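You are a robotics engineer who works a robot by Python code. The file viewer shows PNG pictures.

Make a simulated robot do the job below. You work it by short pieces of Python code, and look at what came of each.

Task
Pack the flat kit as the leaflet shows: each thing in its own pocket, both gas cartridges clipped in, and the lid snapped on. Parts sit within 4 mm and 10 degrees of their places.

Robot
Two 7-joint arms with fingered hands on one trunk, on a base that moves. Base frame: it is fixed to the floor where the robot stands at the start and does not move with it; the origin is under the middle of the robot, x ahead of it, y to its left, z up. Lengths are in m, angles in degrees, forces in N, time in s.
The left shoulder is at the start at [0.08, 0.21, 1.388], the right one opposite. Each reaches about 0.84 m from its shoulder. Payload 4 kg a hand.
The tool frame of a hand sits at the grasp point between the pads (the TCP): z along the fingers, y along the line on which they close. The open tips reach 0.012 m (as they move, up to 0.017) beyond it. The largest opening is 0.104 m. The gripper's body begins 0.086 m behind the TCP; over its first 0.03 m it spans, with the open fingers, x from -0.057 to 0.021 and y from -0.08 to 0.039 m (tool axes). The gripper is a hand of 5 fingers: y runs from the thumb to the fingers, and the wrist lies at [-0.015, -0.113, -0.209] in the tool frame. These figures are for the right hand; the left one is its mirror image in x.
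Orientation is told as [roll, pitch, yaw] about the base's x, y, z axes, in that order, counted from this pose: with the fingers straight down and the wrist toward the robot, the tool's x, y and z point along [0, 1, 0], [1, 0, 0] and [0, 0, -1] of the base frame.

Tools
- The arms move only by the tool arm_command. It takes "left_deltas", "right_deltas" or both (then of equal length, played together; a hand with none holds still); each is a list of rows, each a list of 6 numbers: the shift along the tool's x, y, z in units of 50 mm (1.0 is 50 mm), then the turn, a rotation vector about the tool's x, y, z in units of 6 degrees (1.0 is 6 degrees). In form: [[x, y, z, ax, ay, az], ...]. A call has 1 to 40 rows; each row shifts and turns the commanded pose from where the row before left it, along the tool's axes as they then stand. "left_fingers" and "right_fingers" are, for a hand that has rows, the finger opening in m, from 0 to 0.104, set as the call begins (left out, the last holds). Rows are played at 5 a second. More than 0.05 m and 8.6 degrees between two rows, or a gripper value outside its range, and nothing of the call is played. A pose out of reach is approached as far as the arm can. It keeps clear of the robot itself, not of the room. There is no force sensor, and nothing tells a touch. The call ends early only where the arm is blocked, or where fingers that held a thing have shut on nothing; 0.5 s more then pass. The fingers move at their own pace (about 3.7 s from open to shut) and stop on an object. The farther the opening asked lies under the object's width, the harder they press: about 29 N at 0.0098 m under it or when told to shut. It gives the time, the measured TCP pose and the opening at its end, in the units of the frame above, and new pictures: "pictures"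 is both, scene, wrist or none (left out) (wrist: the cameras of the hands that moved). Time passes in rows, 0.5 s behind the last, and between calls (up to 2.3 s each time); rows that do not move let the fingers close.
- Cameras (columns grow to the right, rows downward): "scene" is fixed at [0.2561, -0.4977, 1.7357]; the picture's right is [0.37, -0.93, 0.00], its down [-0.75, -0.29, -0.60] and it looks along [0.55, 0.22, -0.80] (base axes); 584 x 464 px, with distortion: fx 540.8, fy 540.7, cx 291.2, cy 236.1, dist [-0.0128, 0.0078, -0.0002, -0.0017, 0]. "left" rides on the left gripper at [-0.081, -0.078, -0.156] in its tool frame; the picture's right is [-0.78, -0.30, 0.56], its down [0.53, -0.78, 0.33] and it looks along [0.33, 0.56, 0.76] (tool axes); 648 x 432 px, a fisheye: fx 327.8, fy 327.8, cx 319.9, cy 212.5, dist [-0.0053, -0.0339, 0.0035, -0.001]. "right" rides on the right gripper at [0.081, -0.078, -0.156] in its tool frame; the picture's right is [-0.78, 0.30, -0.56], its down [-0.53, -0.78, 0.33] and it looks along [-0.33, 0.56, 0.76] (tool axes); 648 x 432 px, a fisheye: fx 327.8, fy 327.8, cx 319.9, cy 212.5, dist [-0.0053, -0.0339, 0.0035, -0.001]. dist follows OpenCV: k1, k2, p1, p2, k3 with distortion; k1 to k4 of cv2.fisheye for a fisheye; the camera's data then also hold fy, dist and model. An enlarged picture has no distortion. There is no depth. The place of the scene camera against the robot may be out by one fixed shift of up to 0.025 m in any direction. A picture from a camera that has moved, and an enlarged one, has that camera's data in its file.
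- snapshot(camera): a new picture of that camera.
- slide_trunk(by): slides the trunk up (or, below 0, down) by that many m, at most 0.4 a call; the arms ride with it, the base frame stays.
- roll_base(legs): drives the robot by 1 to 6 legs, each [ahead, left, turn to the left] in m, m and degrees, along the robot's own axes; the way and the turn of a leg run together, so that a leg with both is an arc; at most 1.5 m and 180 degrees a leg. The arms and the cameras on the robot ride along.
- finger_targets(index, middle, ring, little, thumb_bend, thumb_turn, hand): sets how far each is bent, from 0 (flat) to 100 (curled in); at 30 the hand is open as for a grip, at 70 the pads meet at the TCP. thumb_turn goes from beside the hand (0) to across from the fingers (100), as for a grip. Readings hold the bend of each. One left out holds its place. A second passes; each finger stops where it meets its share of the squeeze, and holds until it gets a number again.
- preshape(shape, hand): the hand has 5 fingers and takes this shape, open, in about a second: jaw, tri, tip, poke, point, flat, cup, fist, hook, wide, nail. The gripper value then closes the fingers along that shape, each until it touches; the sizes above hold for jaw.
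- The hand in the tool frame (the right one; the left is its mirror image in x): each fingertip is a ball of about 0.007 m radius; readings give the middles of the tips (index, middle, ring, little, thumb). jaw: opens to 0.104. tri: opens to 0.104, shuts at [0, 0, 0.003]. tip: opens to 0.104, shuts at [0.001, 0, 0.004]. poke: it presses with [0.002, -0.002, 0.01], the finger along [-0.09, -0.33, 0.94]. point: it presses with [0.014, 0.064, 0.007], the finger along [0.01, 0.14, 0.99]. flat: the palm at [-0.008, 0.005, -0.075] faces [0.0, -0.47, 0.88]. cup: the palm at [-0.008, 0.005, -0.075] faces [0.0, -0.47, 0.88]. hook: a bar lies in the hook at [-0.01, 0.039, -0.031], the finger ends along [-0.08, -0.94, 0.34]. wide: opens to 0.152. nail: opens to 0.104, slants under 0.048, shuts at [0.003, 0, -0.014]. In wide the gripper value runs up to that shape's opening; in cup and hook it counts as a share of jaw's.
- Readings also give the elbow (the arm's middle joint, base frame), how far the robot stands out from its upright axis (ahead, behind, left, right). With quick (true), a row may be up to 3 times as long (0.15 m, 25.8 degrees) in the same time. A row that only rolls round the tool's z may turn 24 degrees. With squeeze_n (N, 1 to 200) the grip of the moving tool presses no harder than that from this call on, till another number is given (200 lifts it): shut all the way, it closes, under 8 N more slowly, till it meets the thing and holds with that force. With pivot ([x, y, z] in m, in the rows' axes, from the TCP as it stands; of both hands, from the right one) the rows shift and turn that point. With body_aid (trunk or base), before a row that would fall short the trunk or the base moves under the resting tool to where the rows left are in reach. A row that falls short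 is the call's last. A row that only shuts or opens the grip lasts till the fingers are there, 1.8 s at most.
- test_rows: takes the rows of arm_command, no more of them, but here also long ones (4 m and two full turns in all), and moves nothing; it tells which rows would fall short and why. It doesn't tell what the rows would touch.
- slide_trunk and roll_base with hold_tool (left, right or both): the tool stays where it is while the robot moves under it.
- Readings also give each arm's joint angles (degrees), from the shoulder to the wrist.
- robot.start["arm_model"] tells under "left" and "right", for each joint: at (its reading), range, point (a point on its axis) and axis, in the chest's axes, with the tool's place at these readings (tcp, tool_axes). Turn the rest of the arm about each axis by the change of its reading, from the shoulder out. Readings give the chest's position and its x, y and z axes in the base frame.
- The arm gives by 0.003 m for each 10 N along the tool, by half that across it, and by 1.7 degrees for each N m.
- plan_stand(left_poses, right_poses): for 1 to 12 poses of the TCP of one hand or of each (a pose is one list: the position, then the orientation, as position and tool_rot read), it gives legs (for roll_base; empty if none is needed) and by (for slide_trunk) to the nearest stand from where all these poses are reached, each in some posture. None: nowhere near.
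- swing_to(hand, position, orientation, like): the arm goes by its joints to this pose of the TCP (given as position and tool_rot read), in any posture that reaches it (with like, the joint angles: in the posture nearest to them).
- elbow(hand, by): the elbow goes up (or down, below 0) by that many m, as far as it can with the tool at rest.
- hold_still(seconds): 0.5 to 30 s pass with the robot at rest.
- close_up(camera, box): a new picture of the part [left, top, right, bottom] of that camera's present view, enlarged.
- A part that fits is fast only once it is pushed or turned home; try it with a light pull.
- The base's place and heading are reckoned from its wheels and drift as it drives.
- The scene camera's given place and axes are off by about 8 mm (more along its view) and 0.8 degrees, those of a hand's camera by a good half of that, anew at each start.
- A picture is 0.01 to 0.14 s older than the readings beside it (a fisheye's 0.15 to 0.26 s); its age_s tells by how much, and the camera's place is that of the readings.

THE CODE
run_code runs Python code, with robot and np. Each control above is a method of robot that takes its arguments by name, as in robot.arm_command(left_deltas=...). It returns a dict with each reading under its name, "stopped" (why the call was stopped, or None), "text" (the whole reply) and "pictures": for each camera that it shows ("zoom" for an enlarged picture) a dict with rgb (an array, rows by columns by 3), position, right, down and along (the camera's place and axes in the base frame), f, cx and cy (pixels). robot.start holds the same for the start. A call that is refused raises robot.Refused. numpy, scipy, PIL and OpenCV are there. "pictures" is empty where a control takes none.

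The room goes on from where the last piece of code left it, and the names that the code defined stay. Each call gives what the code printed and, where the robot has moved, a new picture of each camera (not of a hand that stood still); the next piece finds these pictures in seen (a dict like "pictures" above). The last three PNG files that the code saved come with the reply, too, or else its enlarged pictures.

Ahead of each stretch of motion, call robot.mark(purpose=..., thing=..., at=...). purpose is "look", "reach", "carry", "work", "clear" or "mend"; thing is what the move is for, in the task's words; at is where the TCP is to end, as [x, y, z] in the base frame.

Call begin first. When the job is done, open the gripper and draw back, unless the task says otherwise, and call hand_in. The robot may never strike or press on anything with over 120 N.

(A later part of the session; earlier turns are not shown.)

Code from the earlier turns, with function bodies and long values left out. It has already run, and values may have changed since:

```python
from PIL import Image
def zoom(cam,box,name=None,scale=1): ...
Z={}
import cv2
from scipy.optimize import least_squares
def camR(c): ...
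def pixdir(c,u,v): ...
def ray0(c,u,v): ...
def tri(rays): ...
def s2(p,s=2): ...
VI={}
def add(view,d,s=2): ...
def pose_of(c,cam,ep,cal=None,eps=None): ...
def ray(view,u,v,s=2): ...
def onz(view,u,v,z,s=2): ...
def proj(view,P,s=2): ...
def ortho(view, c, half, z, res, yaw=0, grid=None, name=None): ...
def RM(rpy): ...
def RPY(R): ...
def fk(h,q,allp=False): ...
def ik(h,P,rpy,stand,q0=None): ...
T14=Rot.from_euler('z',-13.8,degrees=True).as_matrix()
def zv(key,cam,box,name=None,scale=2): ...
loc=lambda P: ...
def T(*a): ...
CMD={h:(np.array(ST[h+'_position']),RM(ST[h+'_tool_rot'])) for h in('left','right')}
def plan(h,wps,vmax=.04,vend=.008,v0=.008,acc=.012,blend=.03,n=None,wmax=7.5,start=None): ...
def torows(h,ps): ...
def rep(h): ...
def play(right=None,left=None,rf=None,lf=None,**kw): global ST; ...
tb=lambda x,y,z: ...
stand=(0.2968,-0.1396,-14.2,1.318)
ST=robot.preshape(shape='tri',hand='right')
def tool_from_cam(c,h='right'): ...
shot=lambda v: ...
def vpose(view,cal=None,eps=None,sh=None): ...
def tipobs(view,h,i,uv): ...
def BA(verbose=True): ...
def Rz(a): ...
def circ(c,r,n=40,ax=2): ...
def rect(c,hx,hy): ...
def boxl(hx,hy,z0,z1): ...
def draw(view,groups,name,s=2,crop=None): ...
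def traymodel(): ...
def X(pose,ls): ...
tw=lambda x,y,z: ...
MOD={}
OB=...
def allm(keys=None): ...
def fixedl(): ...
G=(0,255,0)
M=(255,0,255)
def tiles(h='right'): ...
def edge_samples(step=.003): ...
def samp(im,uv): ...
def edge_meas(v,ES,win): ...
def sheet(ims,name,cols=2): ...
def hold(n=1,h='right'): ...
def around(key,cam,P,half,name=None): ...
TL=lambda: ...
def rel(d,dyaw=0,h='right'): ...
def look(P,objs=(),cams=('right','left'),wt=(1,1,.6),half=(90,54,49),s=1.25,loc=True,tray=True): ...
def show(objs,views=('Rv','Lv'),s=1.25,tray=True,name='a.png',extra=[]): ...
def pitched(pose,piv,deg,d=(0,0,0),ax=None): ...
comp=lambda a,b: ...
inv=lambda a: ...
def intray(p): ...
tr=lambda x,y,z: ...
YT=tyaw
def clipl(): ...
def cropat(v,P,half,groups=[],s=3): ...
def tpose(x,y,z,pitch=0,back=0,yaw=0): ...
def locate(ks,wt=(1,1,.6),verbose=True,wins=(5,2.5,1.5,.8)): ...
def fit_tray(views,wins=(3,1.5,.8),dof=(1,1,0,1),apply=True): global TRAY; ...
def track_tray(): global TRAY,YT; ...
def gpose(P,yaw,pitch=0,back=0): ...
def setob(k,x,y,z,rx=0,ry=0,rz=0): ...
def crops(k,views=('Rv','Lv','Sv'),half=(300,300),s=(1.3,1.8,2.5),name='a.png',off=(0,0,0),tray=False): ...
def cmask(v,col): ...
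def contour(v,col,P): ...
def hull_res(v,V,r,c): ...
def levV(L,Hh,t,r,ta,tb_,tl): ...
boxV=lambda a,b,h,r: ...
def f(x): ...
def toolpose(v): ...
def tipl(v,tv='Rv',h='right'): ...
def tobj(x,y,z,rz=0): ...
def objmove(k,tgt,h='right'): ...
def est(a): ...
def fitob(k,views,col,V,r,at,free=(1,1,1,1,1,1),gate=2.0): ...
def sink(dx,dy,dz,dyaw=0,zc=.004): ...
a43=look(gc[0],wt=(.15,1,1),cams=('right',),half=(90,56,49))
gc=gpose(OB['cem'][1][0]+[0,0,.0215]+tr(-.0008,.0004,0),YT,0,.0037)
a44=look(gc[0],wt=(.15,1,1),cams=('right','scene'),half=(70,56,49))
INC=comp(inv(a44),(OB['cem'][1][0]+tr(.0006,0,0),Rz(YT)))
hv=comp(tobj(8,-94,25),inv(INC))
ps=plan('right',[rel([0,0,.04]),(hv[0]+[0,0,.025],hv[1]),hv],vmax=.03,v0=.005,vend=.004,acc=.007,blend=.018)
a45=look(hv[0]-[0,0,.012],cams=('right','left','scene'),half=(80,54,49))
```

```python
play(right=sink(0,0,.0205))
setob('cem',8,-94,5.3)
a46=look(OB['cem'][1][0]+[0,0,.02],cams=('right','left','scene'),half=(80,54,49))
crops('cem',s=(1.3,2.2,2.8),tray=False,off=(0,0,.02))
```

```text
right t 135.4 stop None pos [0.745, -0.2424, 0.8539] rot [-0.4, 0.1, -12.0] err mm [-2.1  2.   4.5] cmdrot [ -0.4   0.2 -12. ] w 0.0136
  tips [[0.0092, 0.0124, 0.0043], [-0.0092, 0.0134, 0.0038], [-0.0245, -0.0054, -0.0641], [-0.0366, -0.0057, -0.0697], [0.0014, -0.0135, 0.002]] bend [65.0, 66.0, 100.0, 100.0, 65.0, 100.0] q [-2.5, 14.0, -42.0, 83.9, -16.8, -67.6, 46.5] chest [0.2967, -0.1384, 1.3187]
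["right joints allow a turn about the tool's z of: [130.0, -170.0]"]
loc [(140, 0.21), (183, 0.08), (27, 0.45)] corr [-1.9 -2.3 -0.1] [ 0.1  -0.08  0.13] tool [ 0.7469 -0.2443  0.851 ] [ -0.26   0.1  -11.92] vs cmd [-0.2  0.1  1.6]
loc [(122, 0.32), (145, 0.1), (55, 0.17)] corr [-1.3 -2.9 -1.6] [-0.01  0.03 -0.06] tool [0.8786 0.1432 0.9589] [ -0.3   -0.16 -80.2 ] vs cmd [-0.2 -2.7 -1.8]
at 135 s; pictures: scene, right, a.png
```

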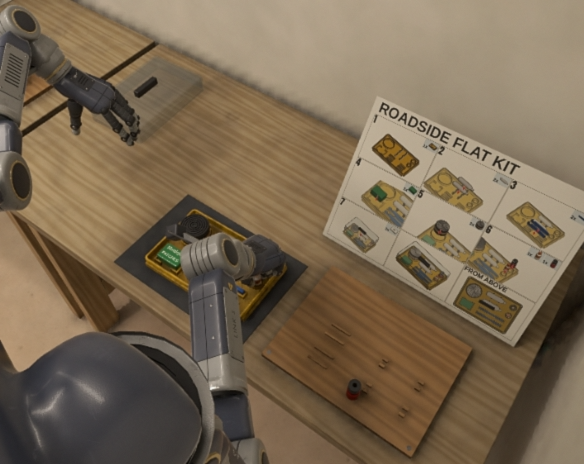

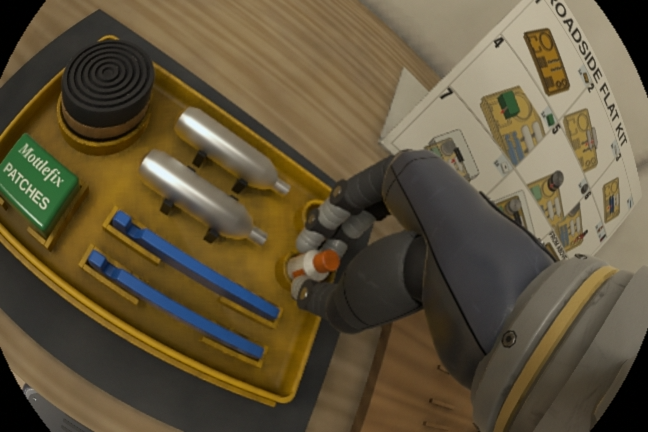

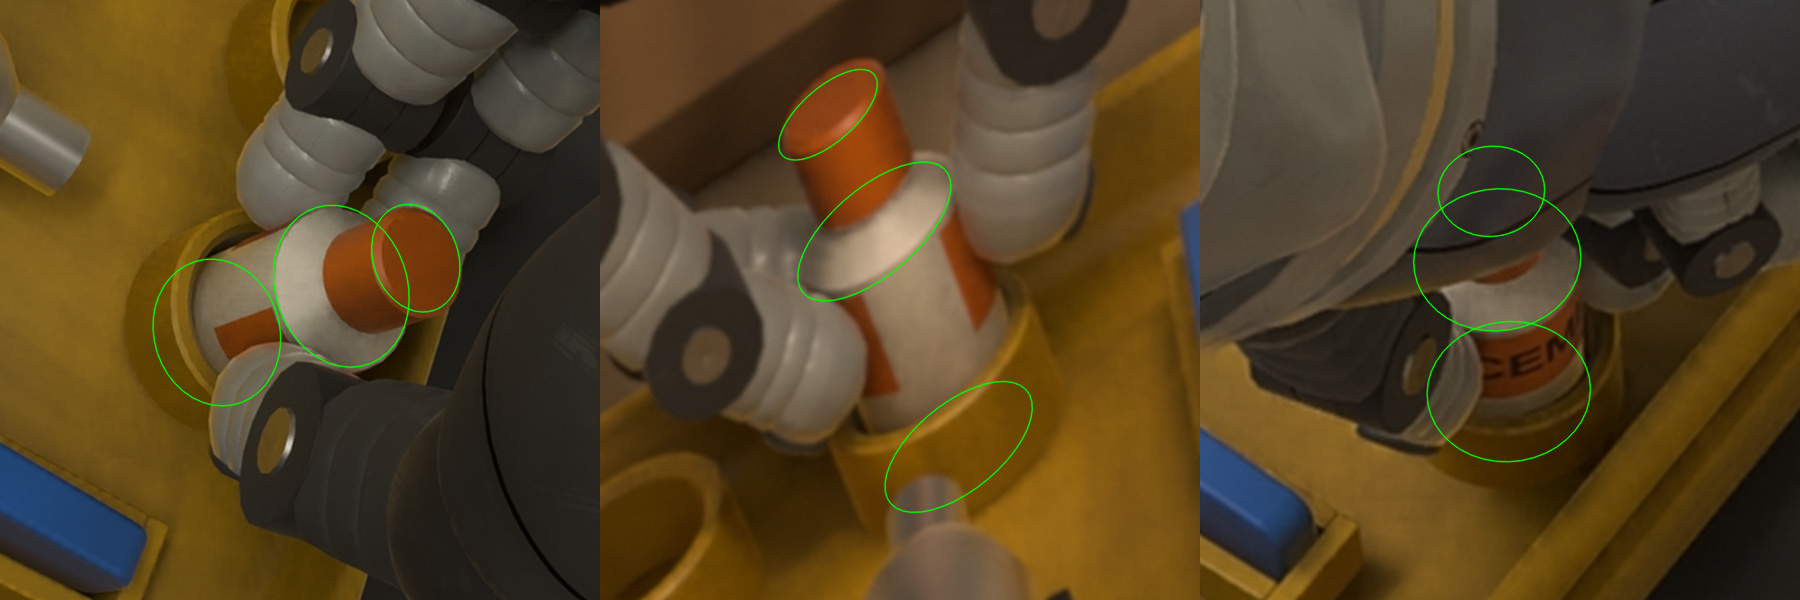

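```python
robot.mark(purpose='clear',thing='cement bottle',at=list(CMD['right'][0]+[0,0,.03]))
play(right=[rel([0,0,-.0007])]*4,rf=.025)
assert ST['right_fingertips'][0][1]-ST['right_fingertips'][4][1]>.035
CMD['right']=(CMD['right'][0]+[0,0,.001],CMD['right'][1])
gi=gpose(OB['inf'][1][0]+[0,0,.035]+Rz(YT+25)@[-.0008,.0004,0],YT+25,0,.0037)
robot.mark(purpose='reach',thing='inflator head',at=list(gi[0]))
ps=plan('right',[rel([0,0,.065]),(gi[0]+[0,0,.05],gi[1]),(gi[0]+[0,0,.028],gi[1])],vmax=.04,v0=.004,vend=.005,acc=.008,blend=.022)
play(right=ps)
track_tray()
a47=look(gi[0],wt=(.15,1,1),cams=('right',),half=(90,56,49))
MOD['inf']=[circ([0,0,0],.011),circ([0,0,.0255],.011),circ([0,0,.029],.0105),circ([0,0,.043],.0105),circ([0,0,.043],.004)]
sheet([draw('Rv',[(allm(['inf']),G),(tipl('Rv'),M)],None,s=1.05),draw('St',[(allm(['cem']),G)],None,s=1.4)],'a.png')
```

```text
right t 137.5 stop None pos [0.745, -0.2415, 0.8529] rot [-0.4, 0.1, -12.0] err mm [-2.1  2.9  4.2] cmdrot [ -0.4   0.2 -12. ] w 0.0246
  tips [[0.0091, 0.0193, 0.0042], [-0.0083, 0.0186, 0.0047], [-0.0249, -0.0071, -0.056], [-0.0375, -0.0083, -0.0623], [-0.0008, -0.0199, 0.0034]] bend [61.0, 61.0, 95.0, 97.0, 61.0, 100.0] q [-2.5, 13.9, -42.0, 83.8, -16.9, -67.4, 46.5] chest [0.2966, -0.1384, 1.3187]
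["right joints allow a turn about the tool's z of: [130.0, -170.0]"]
right t 140.7 stop None pos [0.6046, -0.4826, 0.8976] rot [0.2, -0.1, 12.8] err mm [-4.   1.6  2.8] cmdrot [ 0.   0.  12.9] w 0.0246
  tips [[0.0091, 0.0193, 0.0042], [-0.0083, 0.0186, 0.0047], [-0.0249, -0.0071, -0.056], [-0.036, -0.0077, -0.0623], [-0.0008, -0.0199, 0.0034]] bend [61.0, 61.0, 95.0, 96.0, 61.0, 100.0] q [33.2, -5.4, -4.4, 108.2, 30.1, -81.5, -54.7] chest [0.2969, -0.138, 1.3176]
["right joints allow a turn about the tool's z of: [120.0, -190.0]"]
tray n 152 med 0.14 shift (array([0.1, 0.4, 0. ]), array([ 0. ,  0. , -0.1]))
moved (array([ 0., -0.,  0.]), array([0., 0., 0.]))
loc [(184, 0.35), (107, 0.18), (166, 0.17)] corr [ 0.4 -2.9  0.4] [0.26 0.09 0.06] tool [ 0.6081 -0.4839  0.894 ] [ 0.47  0.09 12.82] vs cmd [-0.5  0.3 -0.8]
at 141 s; pictures: scene, right, a.png
```

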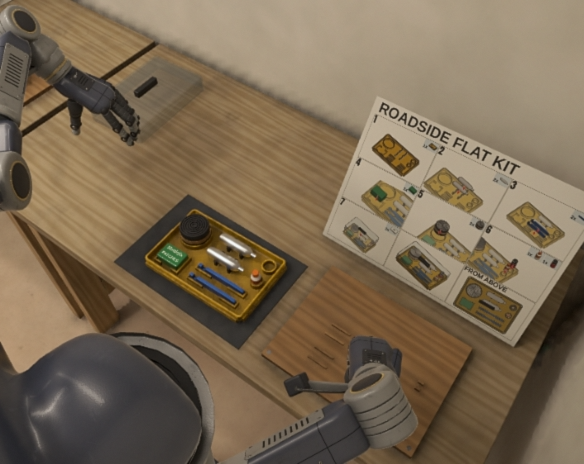

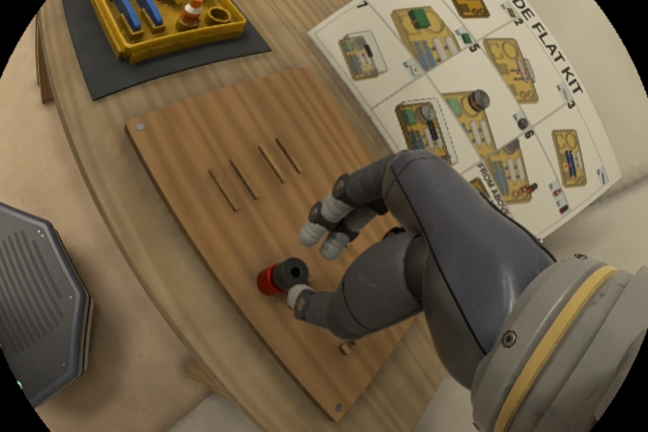

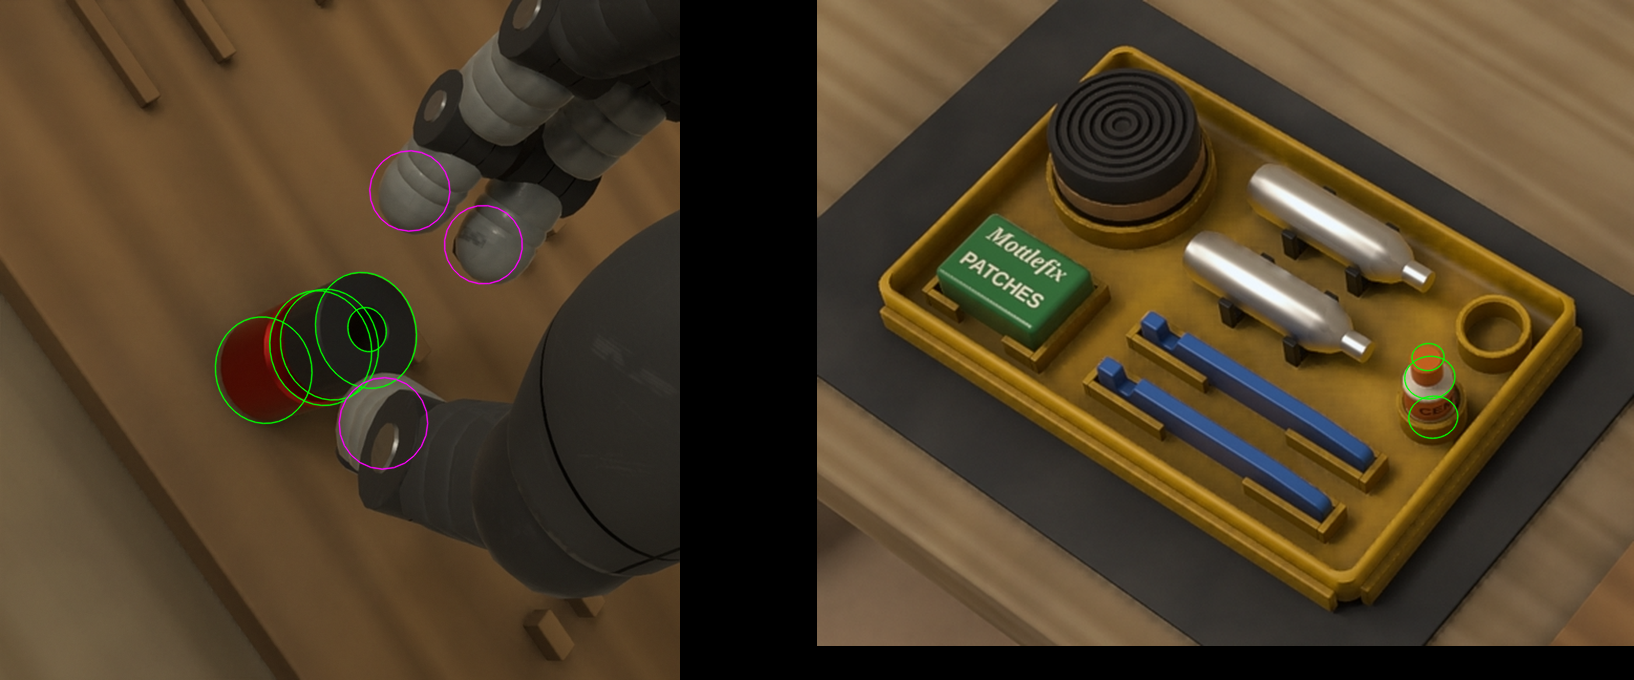

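```python
CMD['right']=est(a47)
play(right=[(gi[0]+[0,0,z],gi[1]) for z in(.026,.024,.021,.017,.012,.007,.003,.001,0)],rf=.033)
a48=locate(tiles(),wt=(.15,1,1));assert np.abs(est(a48)[0]-gi[0]).max()<.0025
play(right=hold(1),rf=.006,squeeze_n=6)
a48=look(gi[0],wt=(.15,1,1),cams=('right',),half=(70,56,49))
draw('Rv',[(allm(['inf']),G)],'b.png',s=.8)
assert .012<ST['right_width']<.022
CMD['right']=est(a48);INI=comp(inv(CMD['right']),(OB['inf'][1][0]+tr(.0004,0,0),Rz(YT)))
hv=comp(tobj(49,-94,25),inv(INI));print(hv[0],RPY(hv[1]))
robot.mark(purpose='carry',thing='inflator head',at=list(hv[0]-[0,0,.02]))
ps=plan('right',[rel([0,0,.045]),(hv[0]+[0,0,.03],hv[1]),hv],vmax=.035,v0=.005,vend=.004,acc=.007,blend=.018)
play(right=ps)
a49=look(hv[0]-[0,0,.02],cams=('right','left','scene'),half=(80,54,49))
OB['inf']=('inf',comp(est(a49),INI));print(intray(OB['inf'][1]))
crops('inf',s=(1.3,2.2,2.8),tray=True,off=(0,0,.015))
```

```text
right t 142.8 stop None pos [0.6072, -0.4848, 0.8716] rot [-0.2, 0.0, 12.9] err mm [-1.4 -0.6  4.8] cmdrot [ 0.   0.  12.9] w 0.033
  tips [[0.0083, 0.0229, 0.004], [-0.009, 0.0231, 0.0043], [-0.0249, -0.0071, -0.056], [-0.036, -0.0077, -0.0623], [0.0, -0.0239, 0.0023]] bend [58.0, 57.0, 95.0, 96.0, 57.0, 100.0] q [32.9, -6.7, -4.3, 104.2, 30.3, -76.3, -57.5] chest [0.2969, -0.138, 1.3176]
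["right joints allow a turn about the tool's z of: [130.0, -190.0]"]
loc [(169, 0.39), (86, 0.11), (160, 0.17)] corr [ 0.2 -1.7  0.1] [0.21 0.15 0.07] tool [ 0.6091 -0.4847  0.8674] [-0.06  0.13 12.79] vs cmd [ 0.5 -0.6  0.6]
right t 143.9 stop None pos [0.6071, -0.4848, 0.8715] rot [-0.2, 0.0, 12.9] err mm [-1.5 -0.6  4.7] cmdrot [ 0.   0.  12.9] w 0.0153
  tips [[0.0089, 0.0137, 0.0048], [-0.0082, 0.0142, 0.0038], [-0.0253, -0.0071, -0.06], [-0.0363, -0.007, -0.0655], [-0.0013, -0.0145, 0.0027]] bend [64.0, 65.0, 98.0, 100.0, 64.0, 100.0] q [32.9, -6.7, -4.3, 104.2, 30.3, -76.3, -57.5] chest [0.2969, -0.138, 1.3176]
["right joints allow a turn about the tool's z of: [130.0, -190.0]"]
loc [(173, 0.4), (86, 0.09), (164, 0.19)] corr [ 0.2 -1.9 -0.8] [0.21 0.14 0.09] tool [ 0.6091 -0.4849  0.8665] [-0.06  0.13 12.81] vs cmd [ 0.5 -0.7 -0.3]
[ 0.7876 -0.2541  0.883 ] [-0.0643  0.125  12.8053]
right t 147.3 stop None pos [0.7843, -0.2515, 0.888] rot [-0.3, -0.1, 12.9] err mm [-3.3  2.6  5. ] cmdrot [-0.1  0.1 12.8] w 0.0148
  tips [[0.0089, 0.0137, 0.0048], [-0.0082, 0.0142, 0.0038], [-0.0249, -0.0034, -0.0644], [-0.0368, -0.0062, -0.0705], [-0.0013, -0.0145, 0.0027]] bend [64.0, 64.0, 100.0, 100.0, 64.0, 100.0] q [0.4, 19.6, -34.0, 83.1, 6.1, -62.3, 7.6] chest [0.2981, -0.1378, 1.317]
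["right joints allow a turn about the tool's z of: [140.0, -120.0]"]
loc [(135, 0.14), (232, 0.12), (70, 0.19)] corr [-2.5 -2.9  0.4] [ 0.21 -0.21  0.19] tool [ 0.7853 -0.2521  0.8852] [-0.15 -0.36 12.99] vs cmd [-2.3  2.1  2.2]
loc [(114, 0.29), (154, 0.09), (32, 0.2)] corr [-1.  -2.8 -1.4] [-0.13  0.13 -0.07] tool [0.8781 0.1432 0.959 ] [ -0.31  -0.15 -80.16] vs cmd [-0.6 -2.7 -1.7]
(array([ 46.7, -92.4,  26.5]), array([ 0.1, -0.5,  0.2]))
at 147 s; pictures: scene, right, b.png, a.png
```

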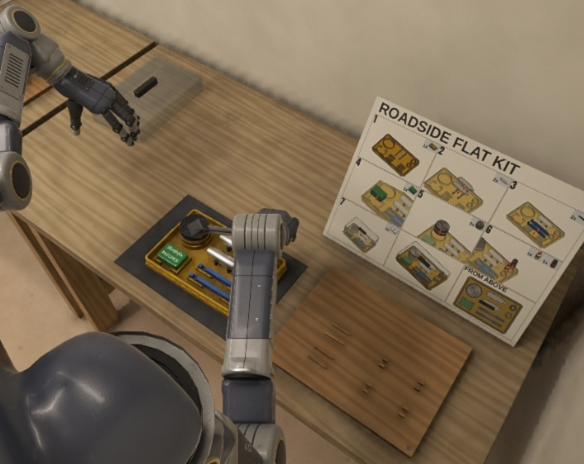

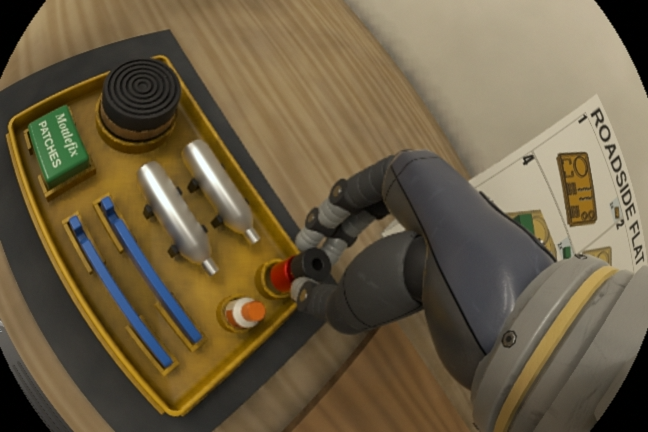

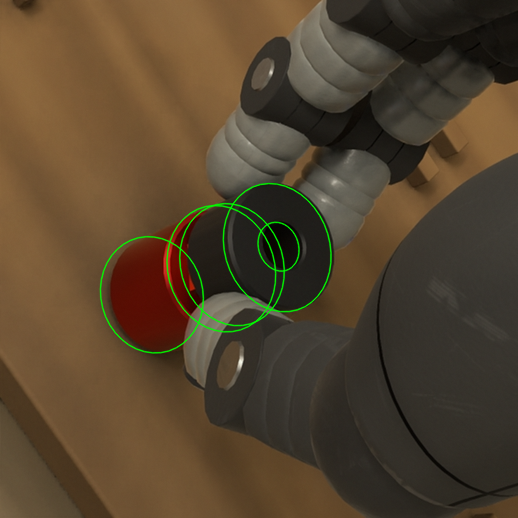

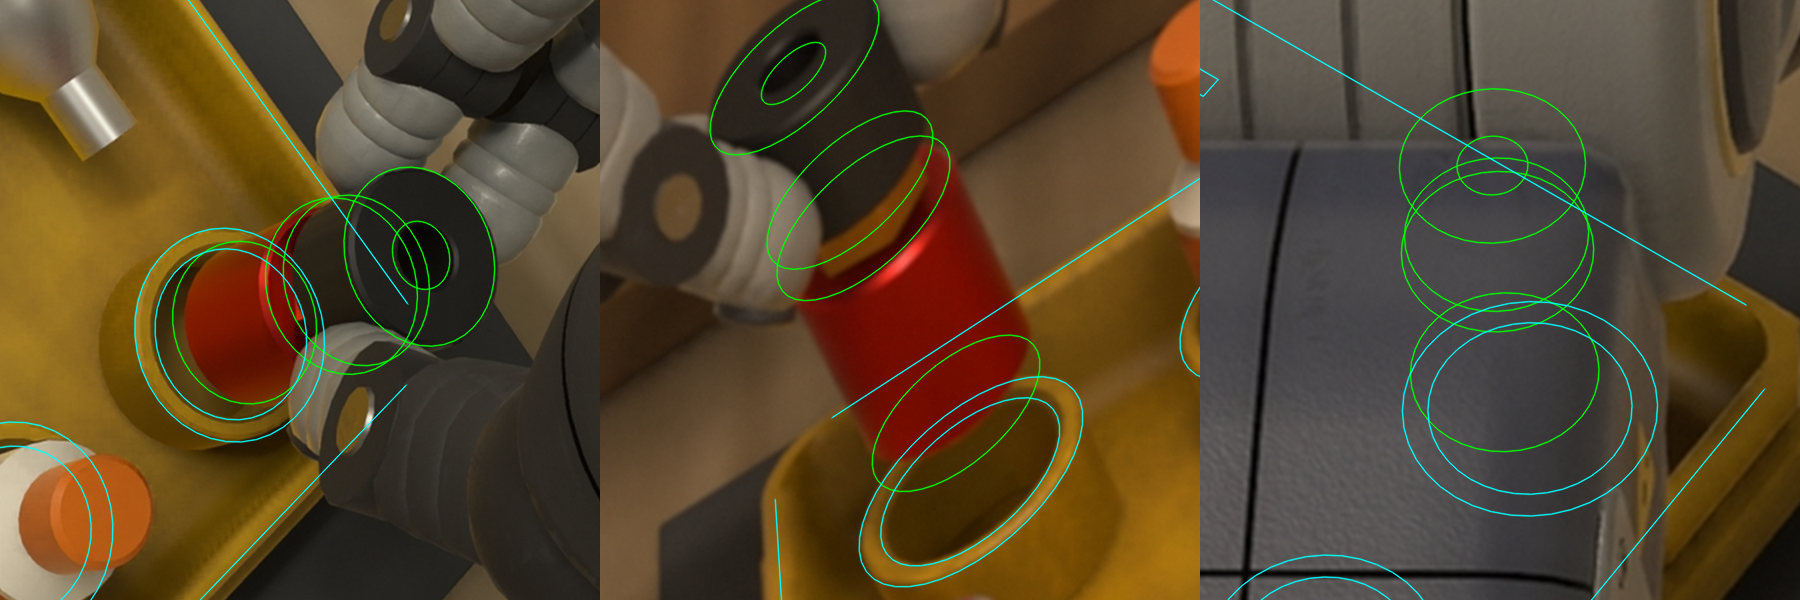

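```python
play(right=sink(.0024,-.0013,.0208))
setob('inf',49,-94,5.3)
a50=look(OB['inf'][1][0]+[0,0,.02],cams=('right','left'),half=(80,54,49))
crops('inf',views=('Rv','Lv'),s=(1.3,2.0),tray=False,off=(0,0,.022))
```

```text
right t 149.4 stop None pos [0.7867, -0.2534, 0.8653] rot [-0.3, -0.1, 12.9] err mm [-3.   2.5  3.1] cmdrot [-0.1  0.1 12.8] w 0.0147
  tips [[0.0089, 0.0137, 0.0048], [-0.0082, 0.0142, 0.0038], [-0.0249, -0.0034, -0.0644], [-0.0368, -0.0062, -0.0705], [-0.0013, -0.0145, 0.0027]] bend [64.0, 64.0, 100.0, 100.0, 64.0, 100.0] q [0.4, 18.9, -33.9, 79.5, 6.0, -58.2, 6.9] chest [0.298, -0.1378, 1.317]
["right joints allow a turn about the tool's z of: [130.0, -110.0]"]
loc [(134, 0.13), (219, 0.09), (56, 0.23)] corr [-3.2 -2.9 -1. ] [ 0.04 -0.15  0.2 ] tool [ 0.7872 -0.2545  0.862 ] [-0.2  -0.37 13.02] vs cmd [-2.5  1.4 -0.2]
loc [(108, 0.27), (144, 0.1), (28, 0.19)] corr [-0.9 -2.5 -1.8] [-0.17  0.1  -0.05] tool [0.8782 0.1435 0.9589] [ -0.27  -0.18 -80.14] vs cmd [-0.6 -2.4 -1.8]
at 149 s; pictures: scene, right, a.png
```

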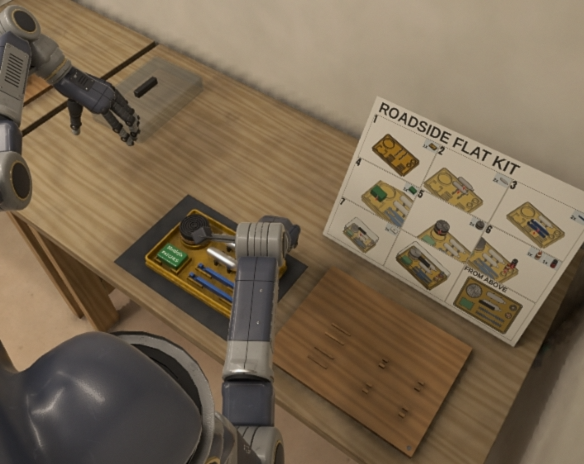

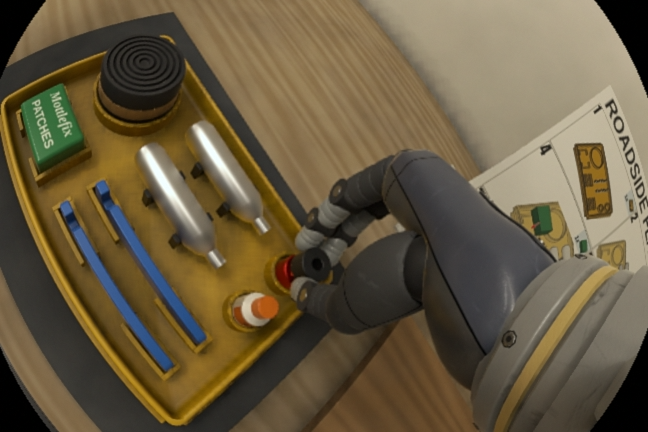

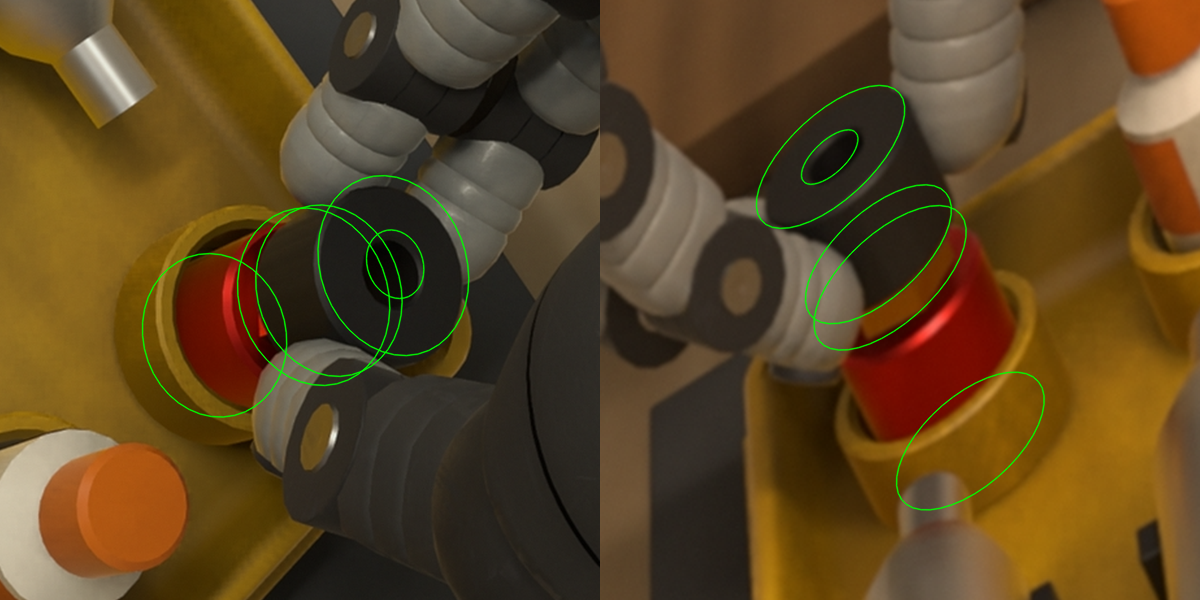

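```python
zv('Llid','left',[150,300,330,432],'a.png',1.6)
zv('Slid','scene',[97,55,195,133],'b.png',1.6)
for n,p in(('tNL',(488,389)),('tNR',(523,402)),('tFL',(648,263)),('tFR',(684,278)),('bNR',(535,449))): print(n,onz('lid',*p,.885),onz('lid',*p,.865))
for n,p in(('bNR',(545,830)),('bFR',(1079,377)),('bNL',(152,630))): print(n,onz('lid',*p,.817))
```

```text
tNL [1.0901 0.2263 0.885 ] [1.1096 0.2437 0.865 ]
tNR [1.089  0.2141 0.885 ] [1.1085 0.2312 0.865 ]
tFL [1.1567 0.2134 0.885 ] [1.1779 0.2306 0.865 ]
tFR [1.1547 0.2002 0.885 ] [1.1758 0.2171 0.865 ]
bNR [1.0728 0.2002 0.885 ] [1.0919 0.217  0.865 ]
bNR [0.9976 0.1682 0.817 ]
bFR [1.2314 0.1204 0.817 ]
bNL [1.0252 0.3183 0.817 ]
at 149 s; pictures: a.png, b.png
```

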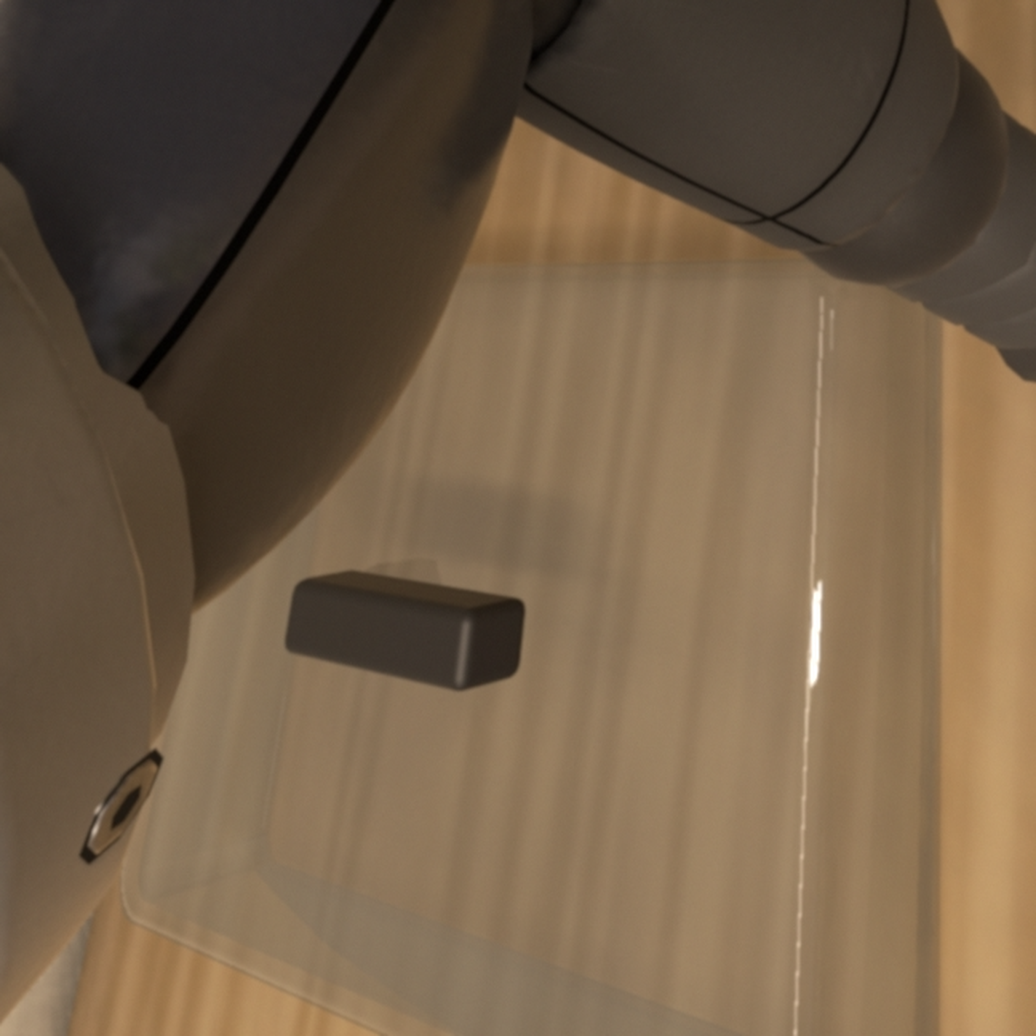

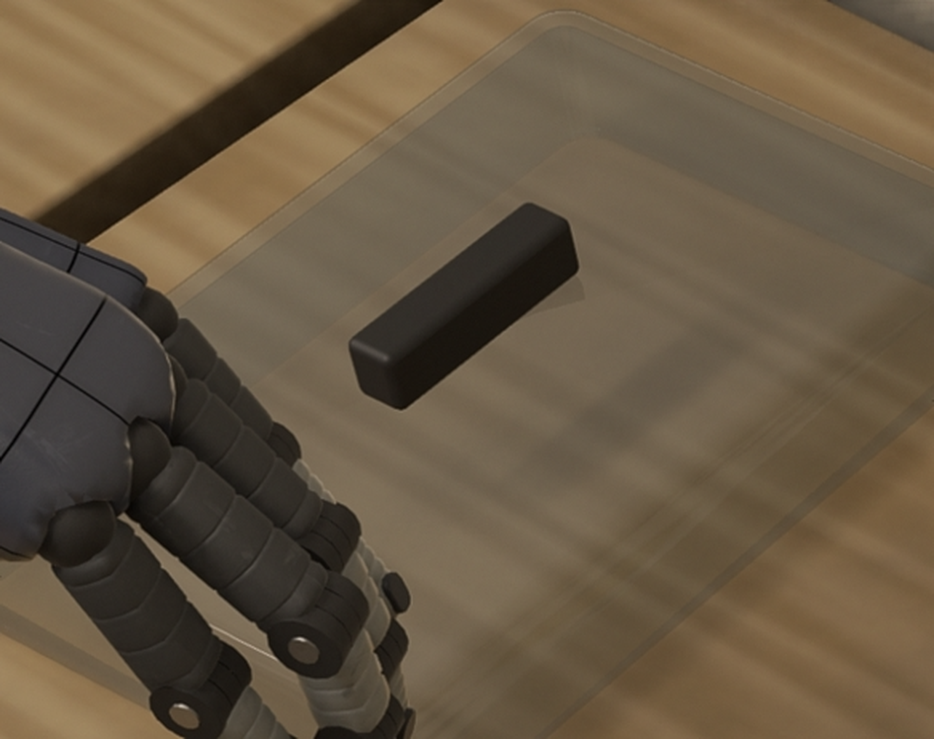

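```python
_cm=cmask
def cmask(v,col):
    if col=='dark':
        im=cv2.resize(Z[v]['rgb'].astype(float),None,fx=2,fy=2,interpolation=cv2.INTER_CUBIC);return im[...,0]<(85 if VI[v][0]=='scene' else 105)
    return _cm(v,col)
k0=np.array([1.124,.215,.875]);dk=[(v,contour(v,'dark',k0)[::3]) for v in('Slid','Llid')]
def f(x):
    V=boxV(x[4],x[5],x[6],.002);return np.concatenate([hull_res(v,X((x[:3],Rz(x[3]*1000)),[V])[0],.002,c) for v,c in dk])
s=least_squares(f,[1.124,.215,.865,.079,.0075,.035,.02],loss='soft_l1',f_scale=.3,x_scale=.001);print(s.x,np.median(np.abs(s.fun)));xk=s.x
def rrect(hx,hy,r,z):
    P=[]
    for (sx,sy),a0 in zip(((1,1),(-1,1),(-1,-1),(1,-1)),(0,90,180,270)):
        for a in np.radians(np.linspace(a0,a0+90,7)): P.append([sx*(hx-r)+r*np.cos(a),sy*(hy-r)+r*np.sin(a),z])
    return np.array(P+P[:1])
ZT=.8172;HL=xk[2]-ZT
def lidmod(HL,hk): return [rrect(.0808,.1235,.011,0),rrect(.0808,.1235,.011,HL)]+boxl(.0075,.035,HL,HL+hk)
MOD['lid']=lidmod(HL,xk[6]);OB['lid']=('lid',(np.array([xk[0],xk[1],ZT]),Rz(xk[3]*1000)))
sheet([draw('lid',[(allm(['lid']),G)],None,s=1.5),draw('Llid',[(allm(['lid']),G)],None,s=1.05)],'a.png')
print(T14.T@OB['lid'][1][0],HL)
for sx,sy,hd,sz in[(.42,.30,-14,1.318),(.45,.32,-14,1.28),(.42,.36,-25,1.28),(.40,.42,-30,1.28),(.42,.45,-14,1.28)]:
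    b=tb(sx,sy,0);st=(b[0],b[1],hd,sz);print((sx,sy,hd,sz))
    for n,P,rpy in(('pick',[xk[0],xk[1],.878],[0,0,-101]),('up',[xk[0],xk[1],.93],[0,0,-101]),('place',tw(0,0,.075),[0,0,-12])): print('  ',n,*ik('left',P,rpy,st))
```

```text
[1.1273 0.2184 0.8627 0.0789 0.0076 0.0346 0.0174] 0.19180524781144526
[1.0427 0.481  0.8172] 0.045544064250659266
(0.42, 0.3, -14, 1.318)
   pick [   9.   66.   -6.    2.   44.  -75. -108.] 4.6 [0.87 0.36 1.18]
   up [ 15.  67. -47.  16.  80. -81. -97.] 0.0 [0.87 0.4  1.19]
   place [-52.  50. -50.  45.  -1. -84.  91.] 0.0 [0.71 0.18 1.12]
(0.45, 0.32, -14, 1.28)
   pick [ 21.  58. -48.  34.  77. -80. -89.] 0.0 [0.88 0.43 1.11]
   up [ 22.  59. -43.  42.  73. -86. -82.] 0.0 [0.88 0.44 1.11]
   place [-56.  54. -49.  47.   1. -90.  92.] 0.0 [0.73 0.18 1.09]
(0.42, 0.36, -25, 1.28)
   pick [ 24.  51. -22.  39.  54. -86. -88.] 0.0 [0.87 0.41 1.08]
   up [ 27.  54. -28.  46.  59. -91. -81.] 0.0 [0.88 0.43 1.09]
   place [-52.  55. -38.  40.  -7. -88.  90.] 0.0 [0.72 0.18 1.09]
(0.4, 0.42, -30, 1.28)
   pick [ 22.  51. -20.  38.  52. -83. -84.] 0.0 [0.88 0.43 1.08]
   up [ 23.  53. -19.  45.  52. -90. -78.] 0.0 [0.89 0.44 1.08]
   place [-59.  70. -42.   6.   3. -73.  92.] 0.0 [0.68 0.18 1.17]
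(0.42, 0.45, -14, 1.28)
   pick [ -2.  65. -35.  14.  70. -71. -87.] 0.0 [0.9  0.46 1.14]
   up [  0.  65. -32.  26.  65. -78. -79.] 0.0 [0.9  0.47 1.14]
   place [-73.  72. -50.   2.  10. -61.  91.] 42.5 [0.67 0.24 1.18]
at 149 s; pictures: a.png
```

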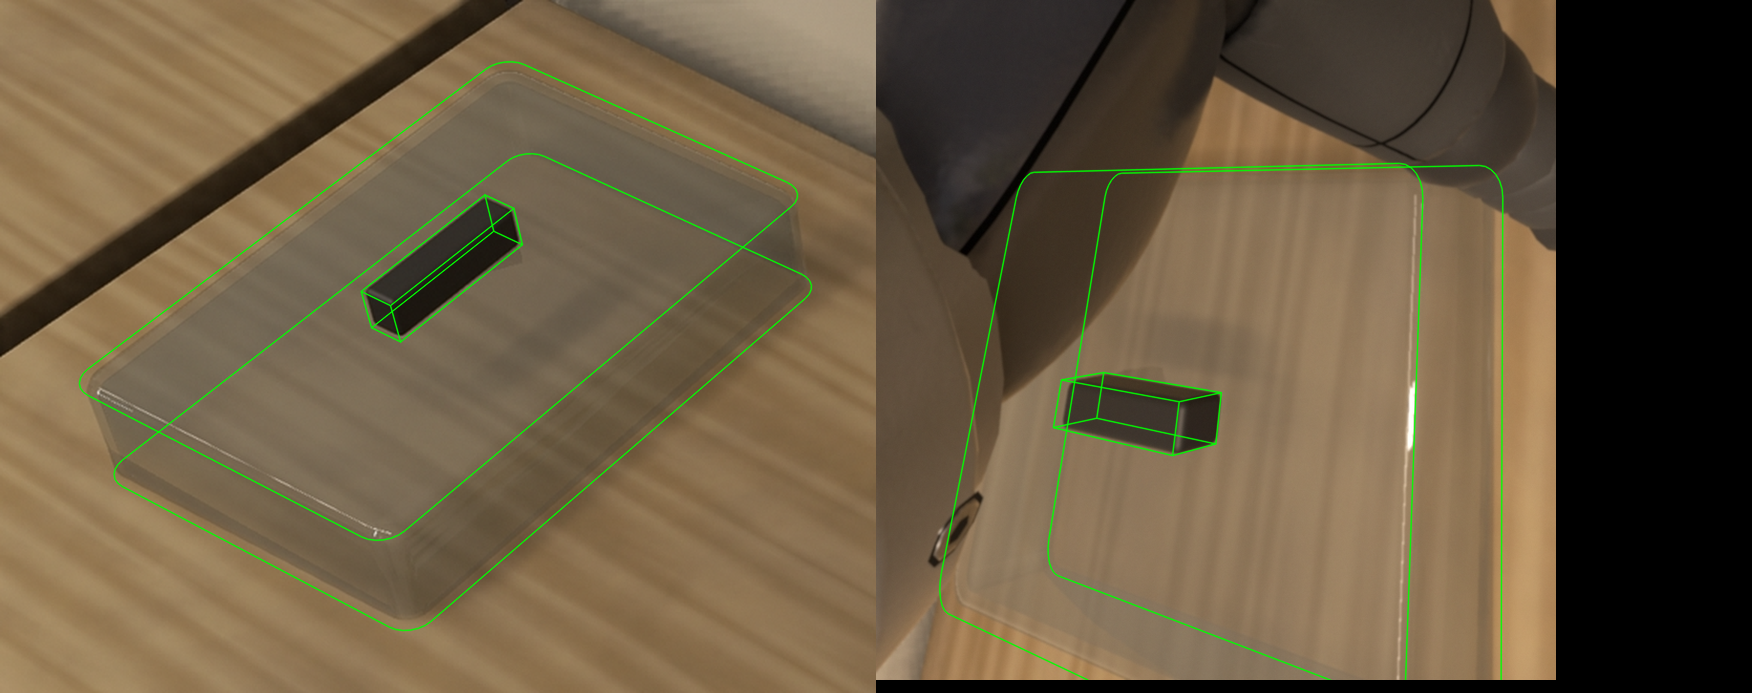

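```python
for p in((678,1005),(980,1010)): print('column',T14.T@onz('L1',*p,.25),T14.T@onz('L1',*p,.33))
print('base',T14.T@np.array([.2939,-.1391,0]))
for sx,sy,hd,sz in[(.41,.32,-24,1.27),(.41,.33,-24,1.25)]:
    b=tb(sx,sy,0);st=(b[0],b[1],hd,sz);print((sx,sy,hd,sz),b)
    for n,P,rpy in(('pick',[xk[0],xk[1],.876],[0,0,-101]),('up',[xk[0],xk[1],.95],[0,0,-101]),('place',tw(0,0,.075),[0,0,-12]),('pup',tw(0,0,.14),[0,0,-12])): print('  ',n,*ik('left',P,rpy,st))
brel=lambda x,y,z:np.array([.2939,-.1391,0])+Rz(-14.3)@[x,y,z]
for P,y in(((.22,-.38,.93),20),((.22,-.38,.92),10),((.2,-.40,.92),5)):
    print(P,y,ik('right',brel(*P),[0,0,y-14.3],stand,q0=[33,-5,-4,108,30,-81,-54]))
    ps=plan('right',[rel([0,0,.065]),(brel(*P),y-14.3)],vmax=.04,v0=.004,vend=.006,acc=.008,blend=.022)
    print(robot.test_rows(right_deltas=torows('right',ps))['text'][:250])
Z['Rfull']=robot.snapshot(camera='right')['pictures']['right']
draw('R0',[([np.array([tb(.41,.32,0)+Rz(-24)@[x,y,0] for x,y in((.28,.11),(.17,.27),(-.17,.27),(-.28,.11),(-.28,-.11),(-.17,-.27),(.17,-.27),(.28,-.11),(.28,.11))])],G)],'a.png',s=3,crop=(0,0,900,900))
```

```text
column [0.2641 0.0199 0.25  ] [0.3098 0.0053 0.33  ]
column [ 0.2645 -0.1591  0.25  ] [ 0.3102 -0.1591  0.33  ]
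base [ 0.3186 -0.065   0.    ]
(0.41, 0.32, -24, 1.27) [0.4745 0.213  0.    ]
   pick [ 25.  56. -21.  32.  54. -87. -93.] 0.0 [0.87 0.39 1.09]
   up [ 27.  59. -23.  42.  57. -96. -84.] 0.0 [0.88 0.39 1.1 ]
   place [-46.  48. -38.  54. -10. -93.  86.] 0.0 [0.71 0.18 1.06]
   pup [ -46.   52.  -35.   60.  -10. -102.   81.] 0.0 [0.72 0.16 1.07]
(0.41, 0.33, -24, 1.25) [0.4769 0.2227 0.    ]
   pick [ 24.  56. -19.  36.  52. -90. -90.] 0.0 [0.87 0.39 1.07]
   up [ 29.  61. -32.  44.  65. -95. -80.] 0.0 [0.89 0.42 1.09]
   place [-48.  51. -37.  53.  -9. -95.  85.] 0.0 [0.71 0.18 1.05]
   pup [ -48.   55.  -33.   58.  -10. -103.   79.] 0.0 [0.72 0.16 1.07]
(0.22, -0.38, 0.93) 20 (array([   6.,  -16.,   64.,  115.,   52., -101.,  -75.]), np.float64(0.0), array([ 0.24, -0.31,  1.03]))
every row is in reach
right fingertips at the last pose, as now bent (base frame): [[0.424, -0.55, 0.928], [0.425, -0.567, 0.929], [0.409, -0.585, 0.997], [0.408, -0.597, 1.002], [0.396, -0.562, 0.929]]
(0.22, -0.38, 0.92) 10 (array([ 23., -18.,  48., 117.,  49., -93., -71.]), np.float64(0.0), array([ 0.25, -0.29,  1.04]))
every row is in reach
right fingertips at the last pose, as now bent (base frame): [[0.425, -0.552, 0.918], [0.424, -0.569, 0.919], [0.404, -0.585, 0.987], [0.401, -0.596, 0.992], [0.396, -0.559, 0.919]]
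(0.2, -0.4, 0.92) 5 (array([ 21., -18.,  55., 115.,  51., -93., -70.]), np.float64(0.0), array([ 0.25, -0.29,  1.04]))
every row is in reach
right fingertips at the last pose, as now bent (base frame): [[0.402, -0.568, 0.918], [0.399, -0.585, 0.918], [0.378, -0.598, 0.987], [0.374, -0.61, 0.992], [0.372, -0.572, 0.919]]
at 149 s; pictures: scene, a.png
```

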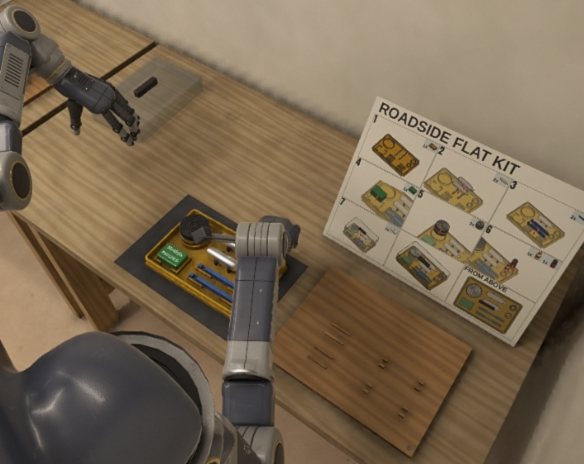

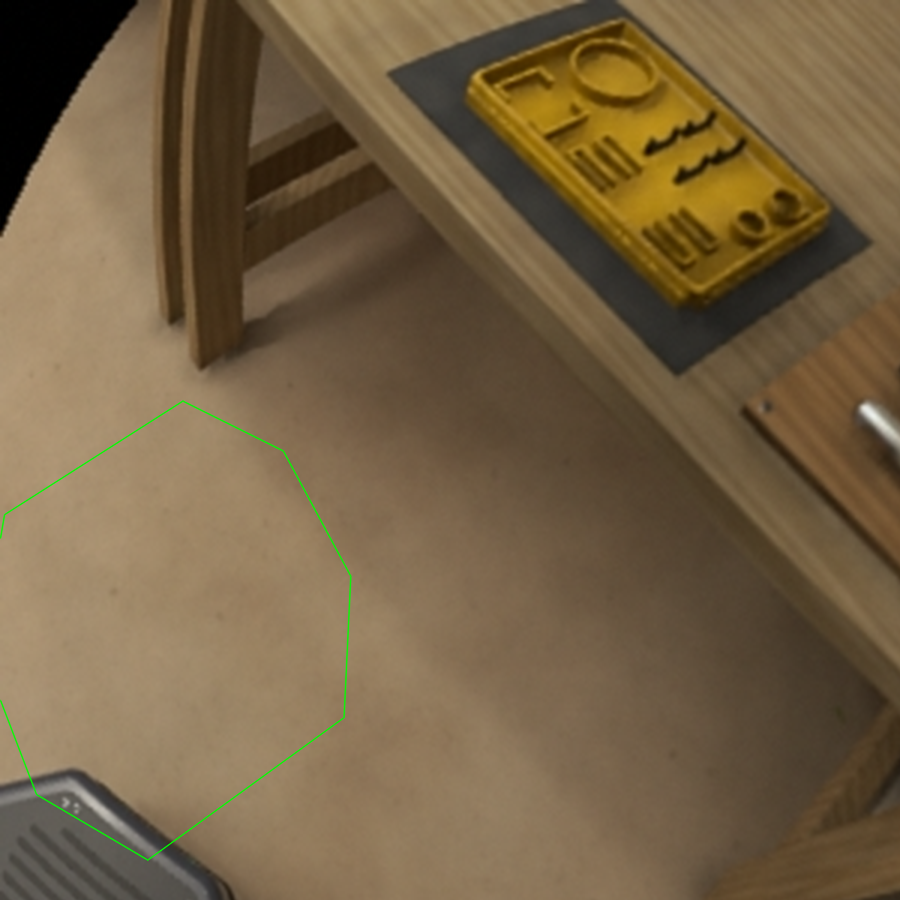

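```python
for p in((85,178),(65,212),(118,208),(85,240)): print(p,[T14.T@onz('L0',*p,z,1) for z in(.82,1.0)])
v=[k for k in Z if k.startswith('R') and k.endswith('_2') and abs(Z[k]['st']['right_tool_rot'][2]-81.3)<.3][0];print(v)
Image.fromarray(Z[v]['rgb']).save('a.png')
zv('Snb','scene',[0,0,160,140],'b.png',1)
Image.fromarray(Z['L0']['rgb']).crop((40,120,260,280)).resize((660,480),Image.LANCZOS).save('c.png')
```

```text
(85, 178) [array([1.9881, 2.564 , 0.82  ]), array([1.4384, 1.6207, 1.    ])]
(65, 212) [array([1.9297, 3.2473, 0.82  ]), array([1.4018, 2.0496, 1.    ])]
(118, 208) [array([1.2564, 1.4478, 0.82  ]), array([0.9791, 0.9201, 1.    ])]
(85, 240) [array([1.2662, 2.0384, 0.82  ]), array([0.9853, 1.2908, 1.    ])]
R41_2
at 149 s; pictures: a.png, b.png, c.png
```

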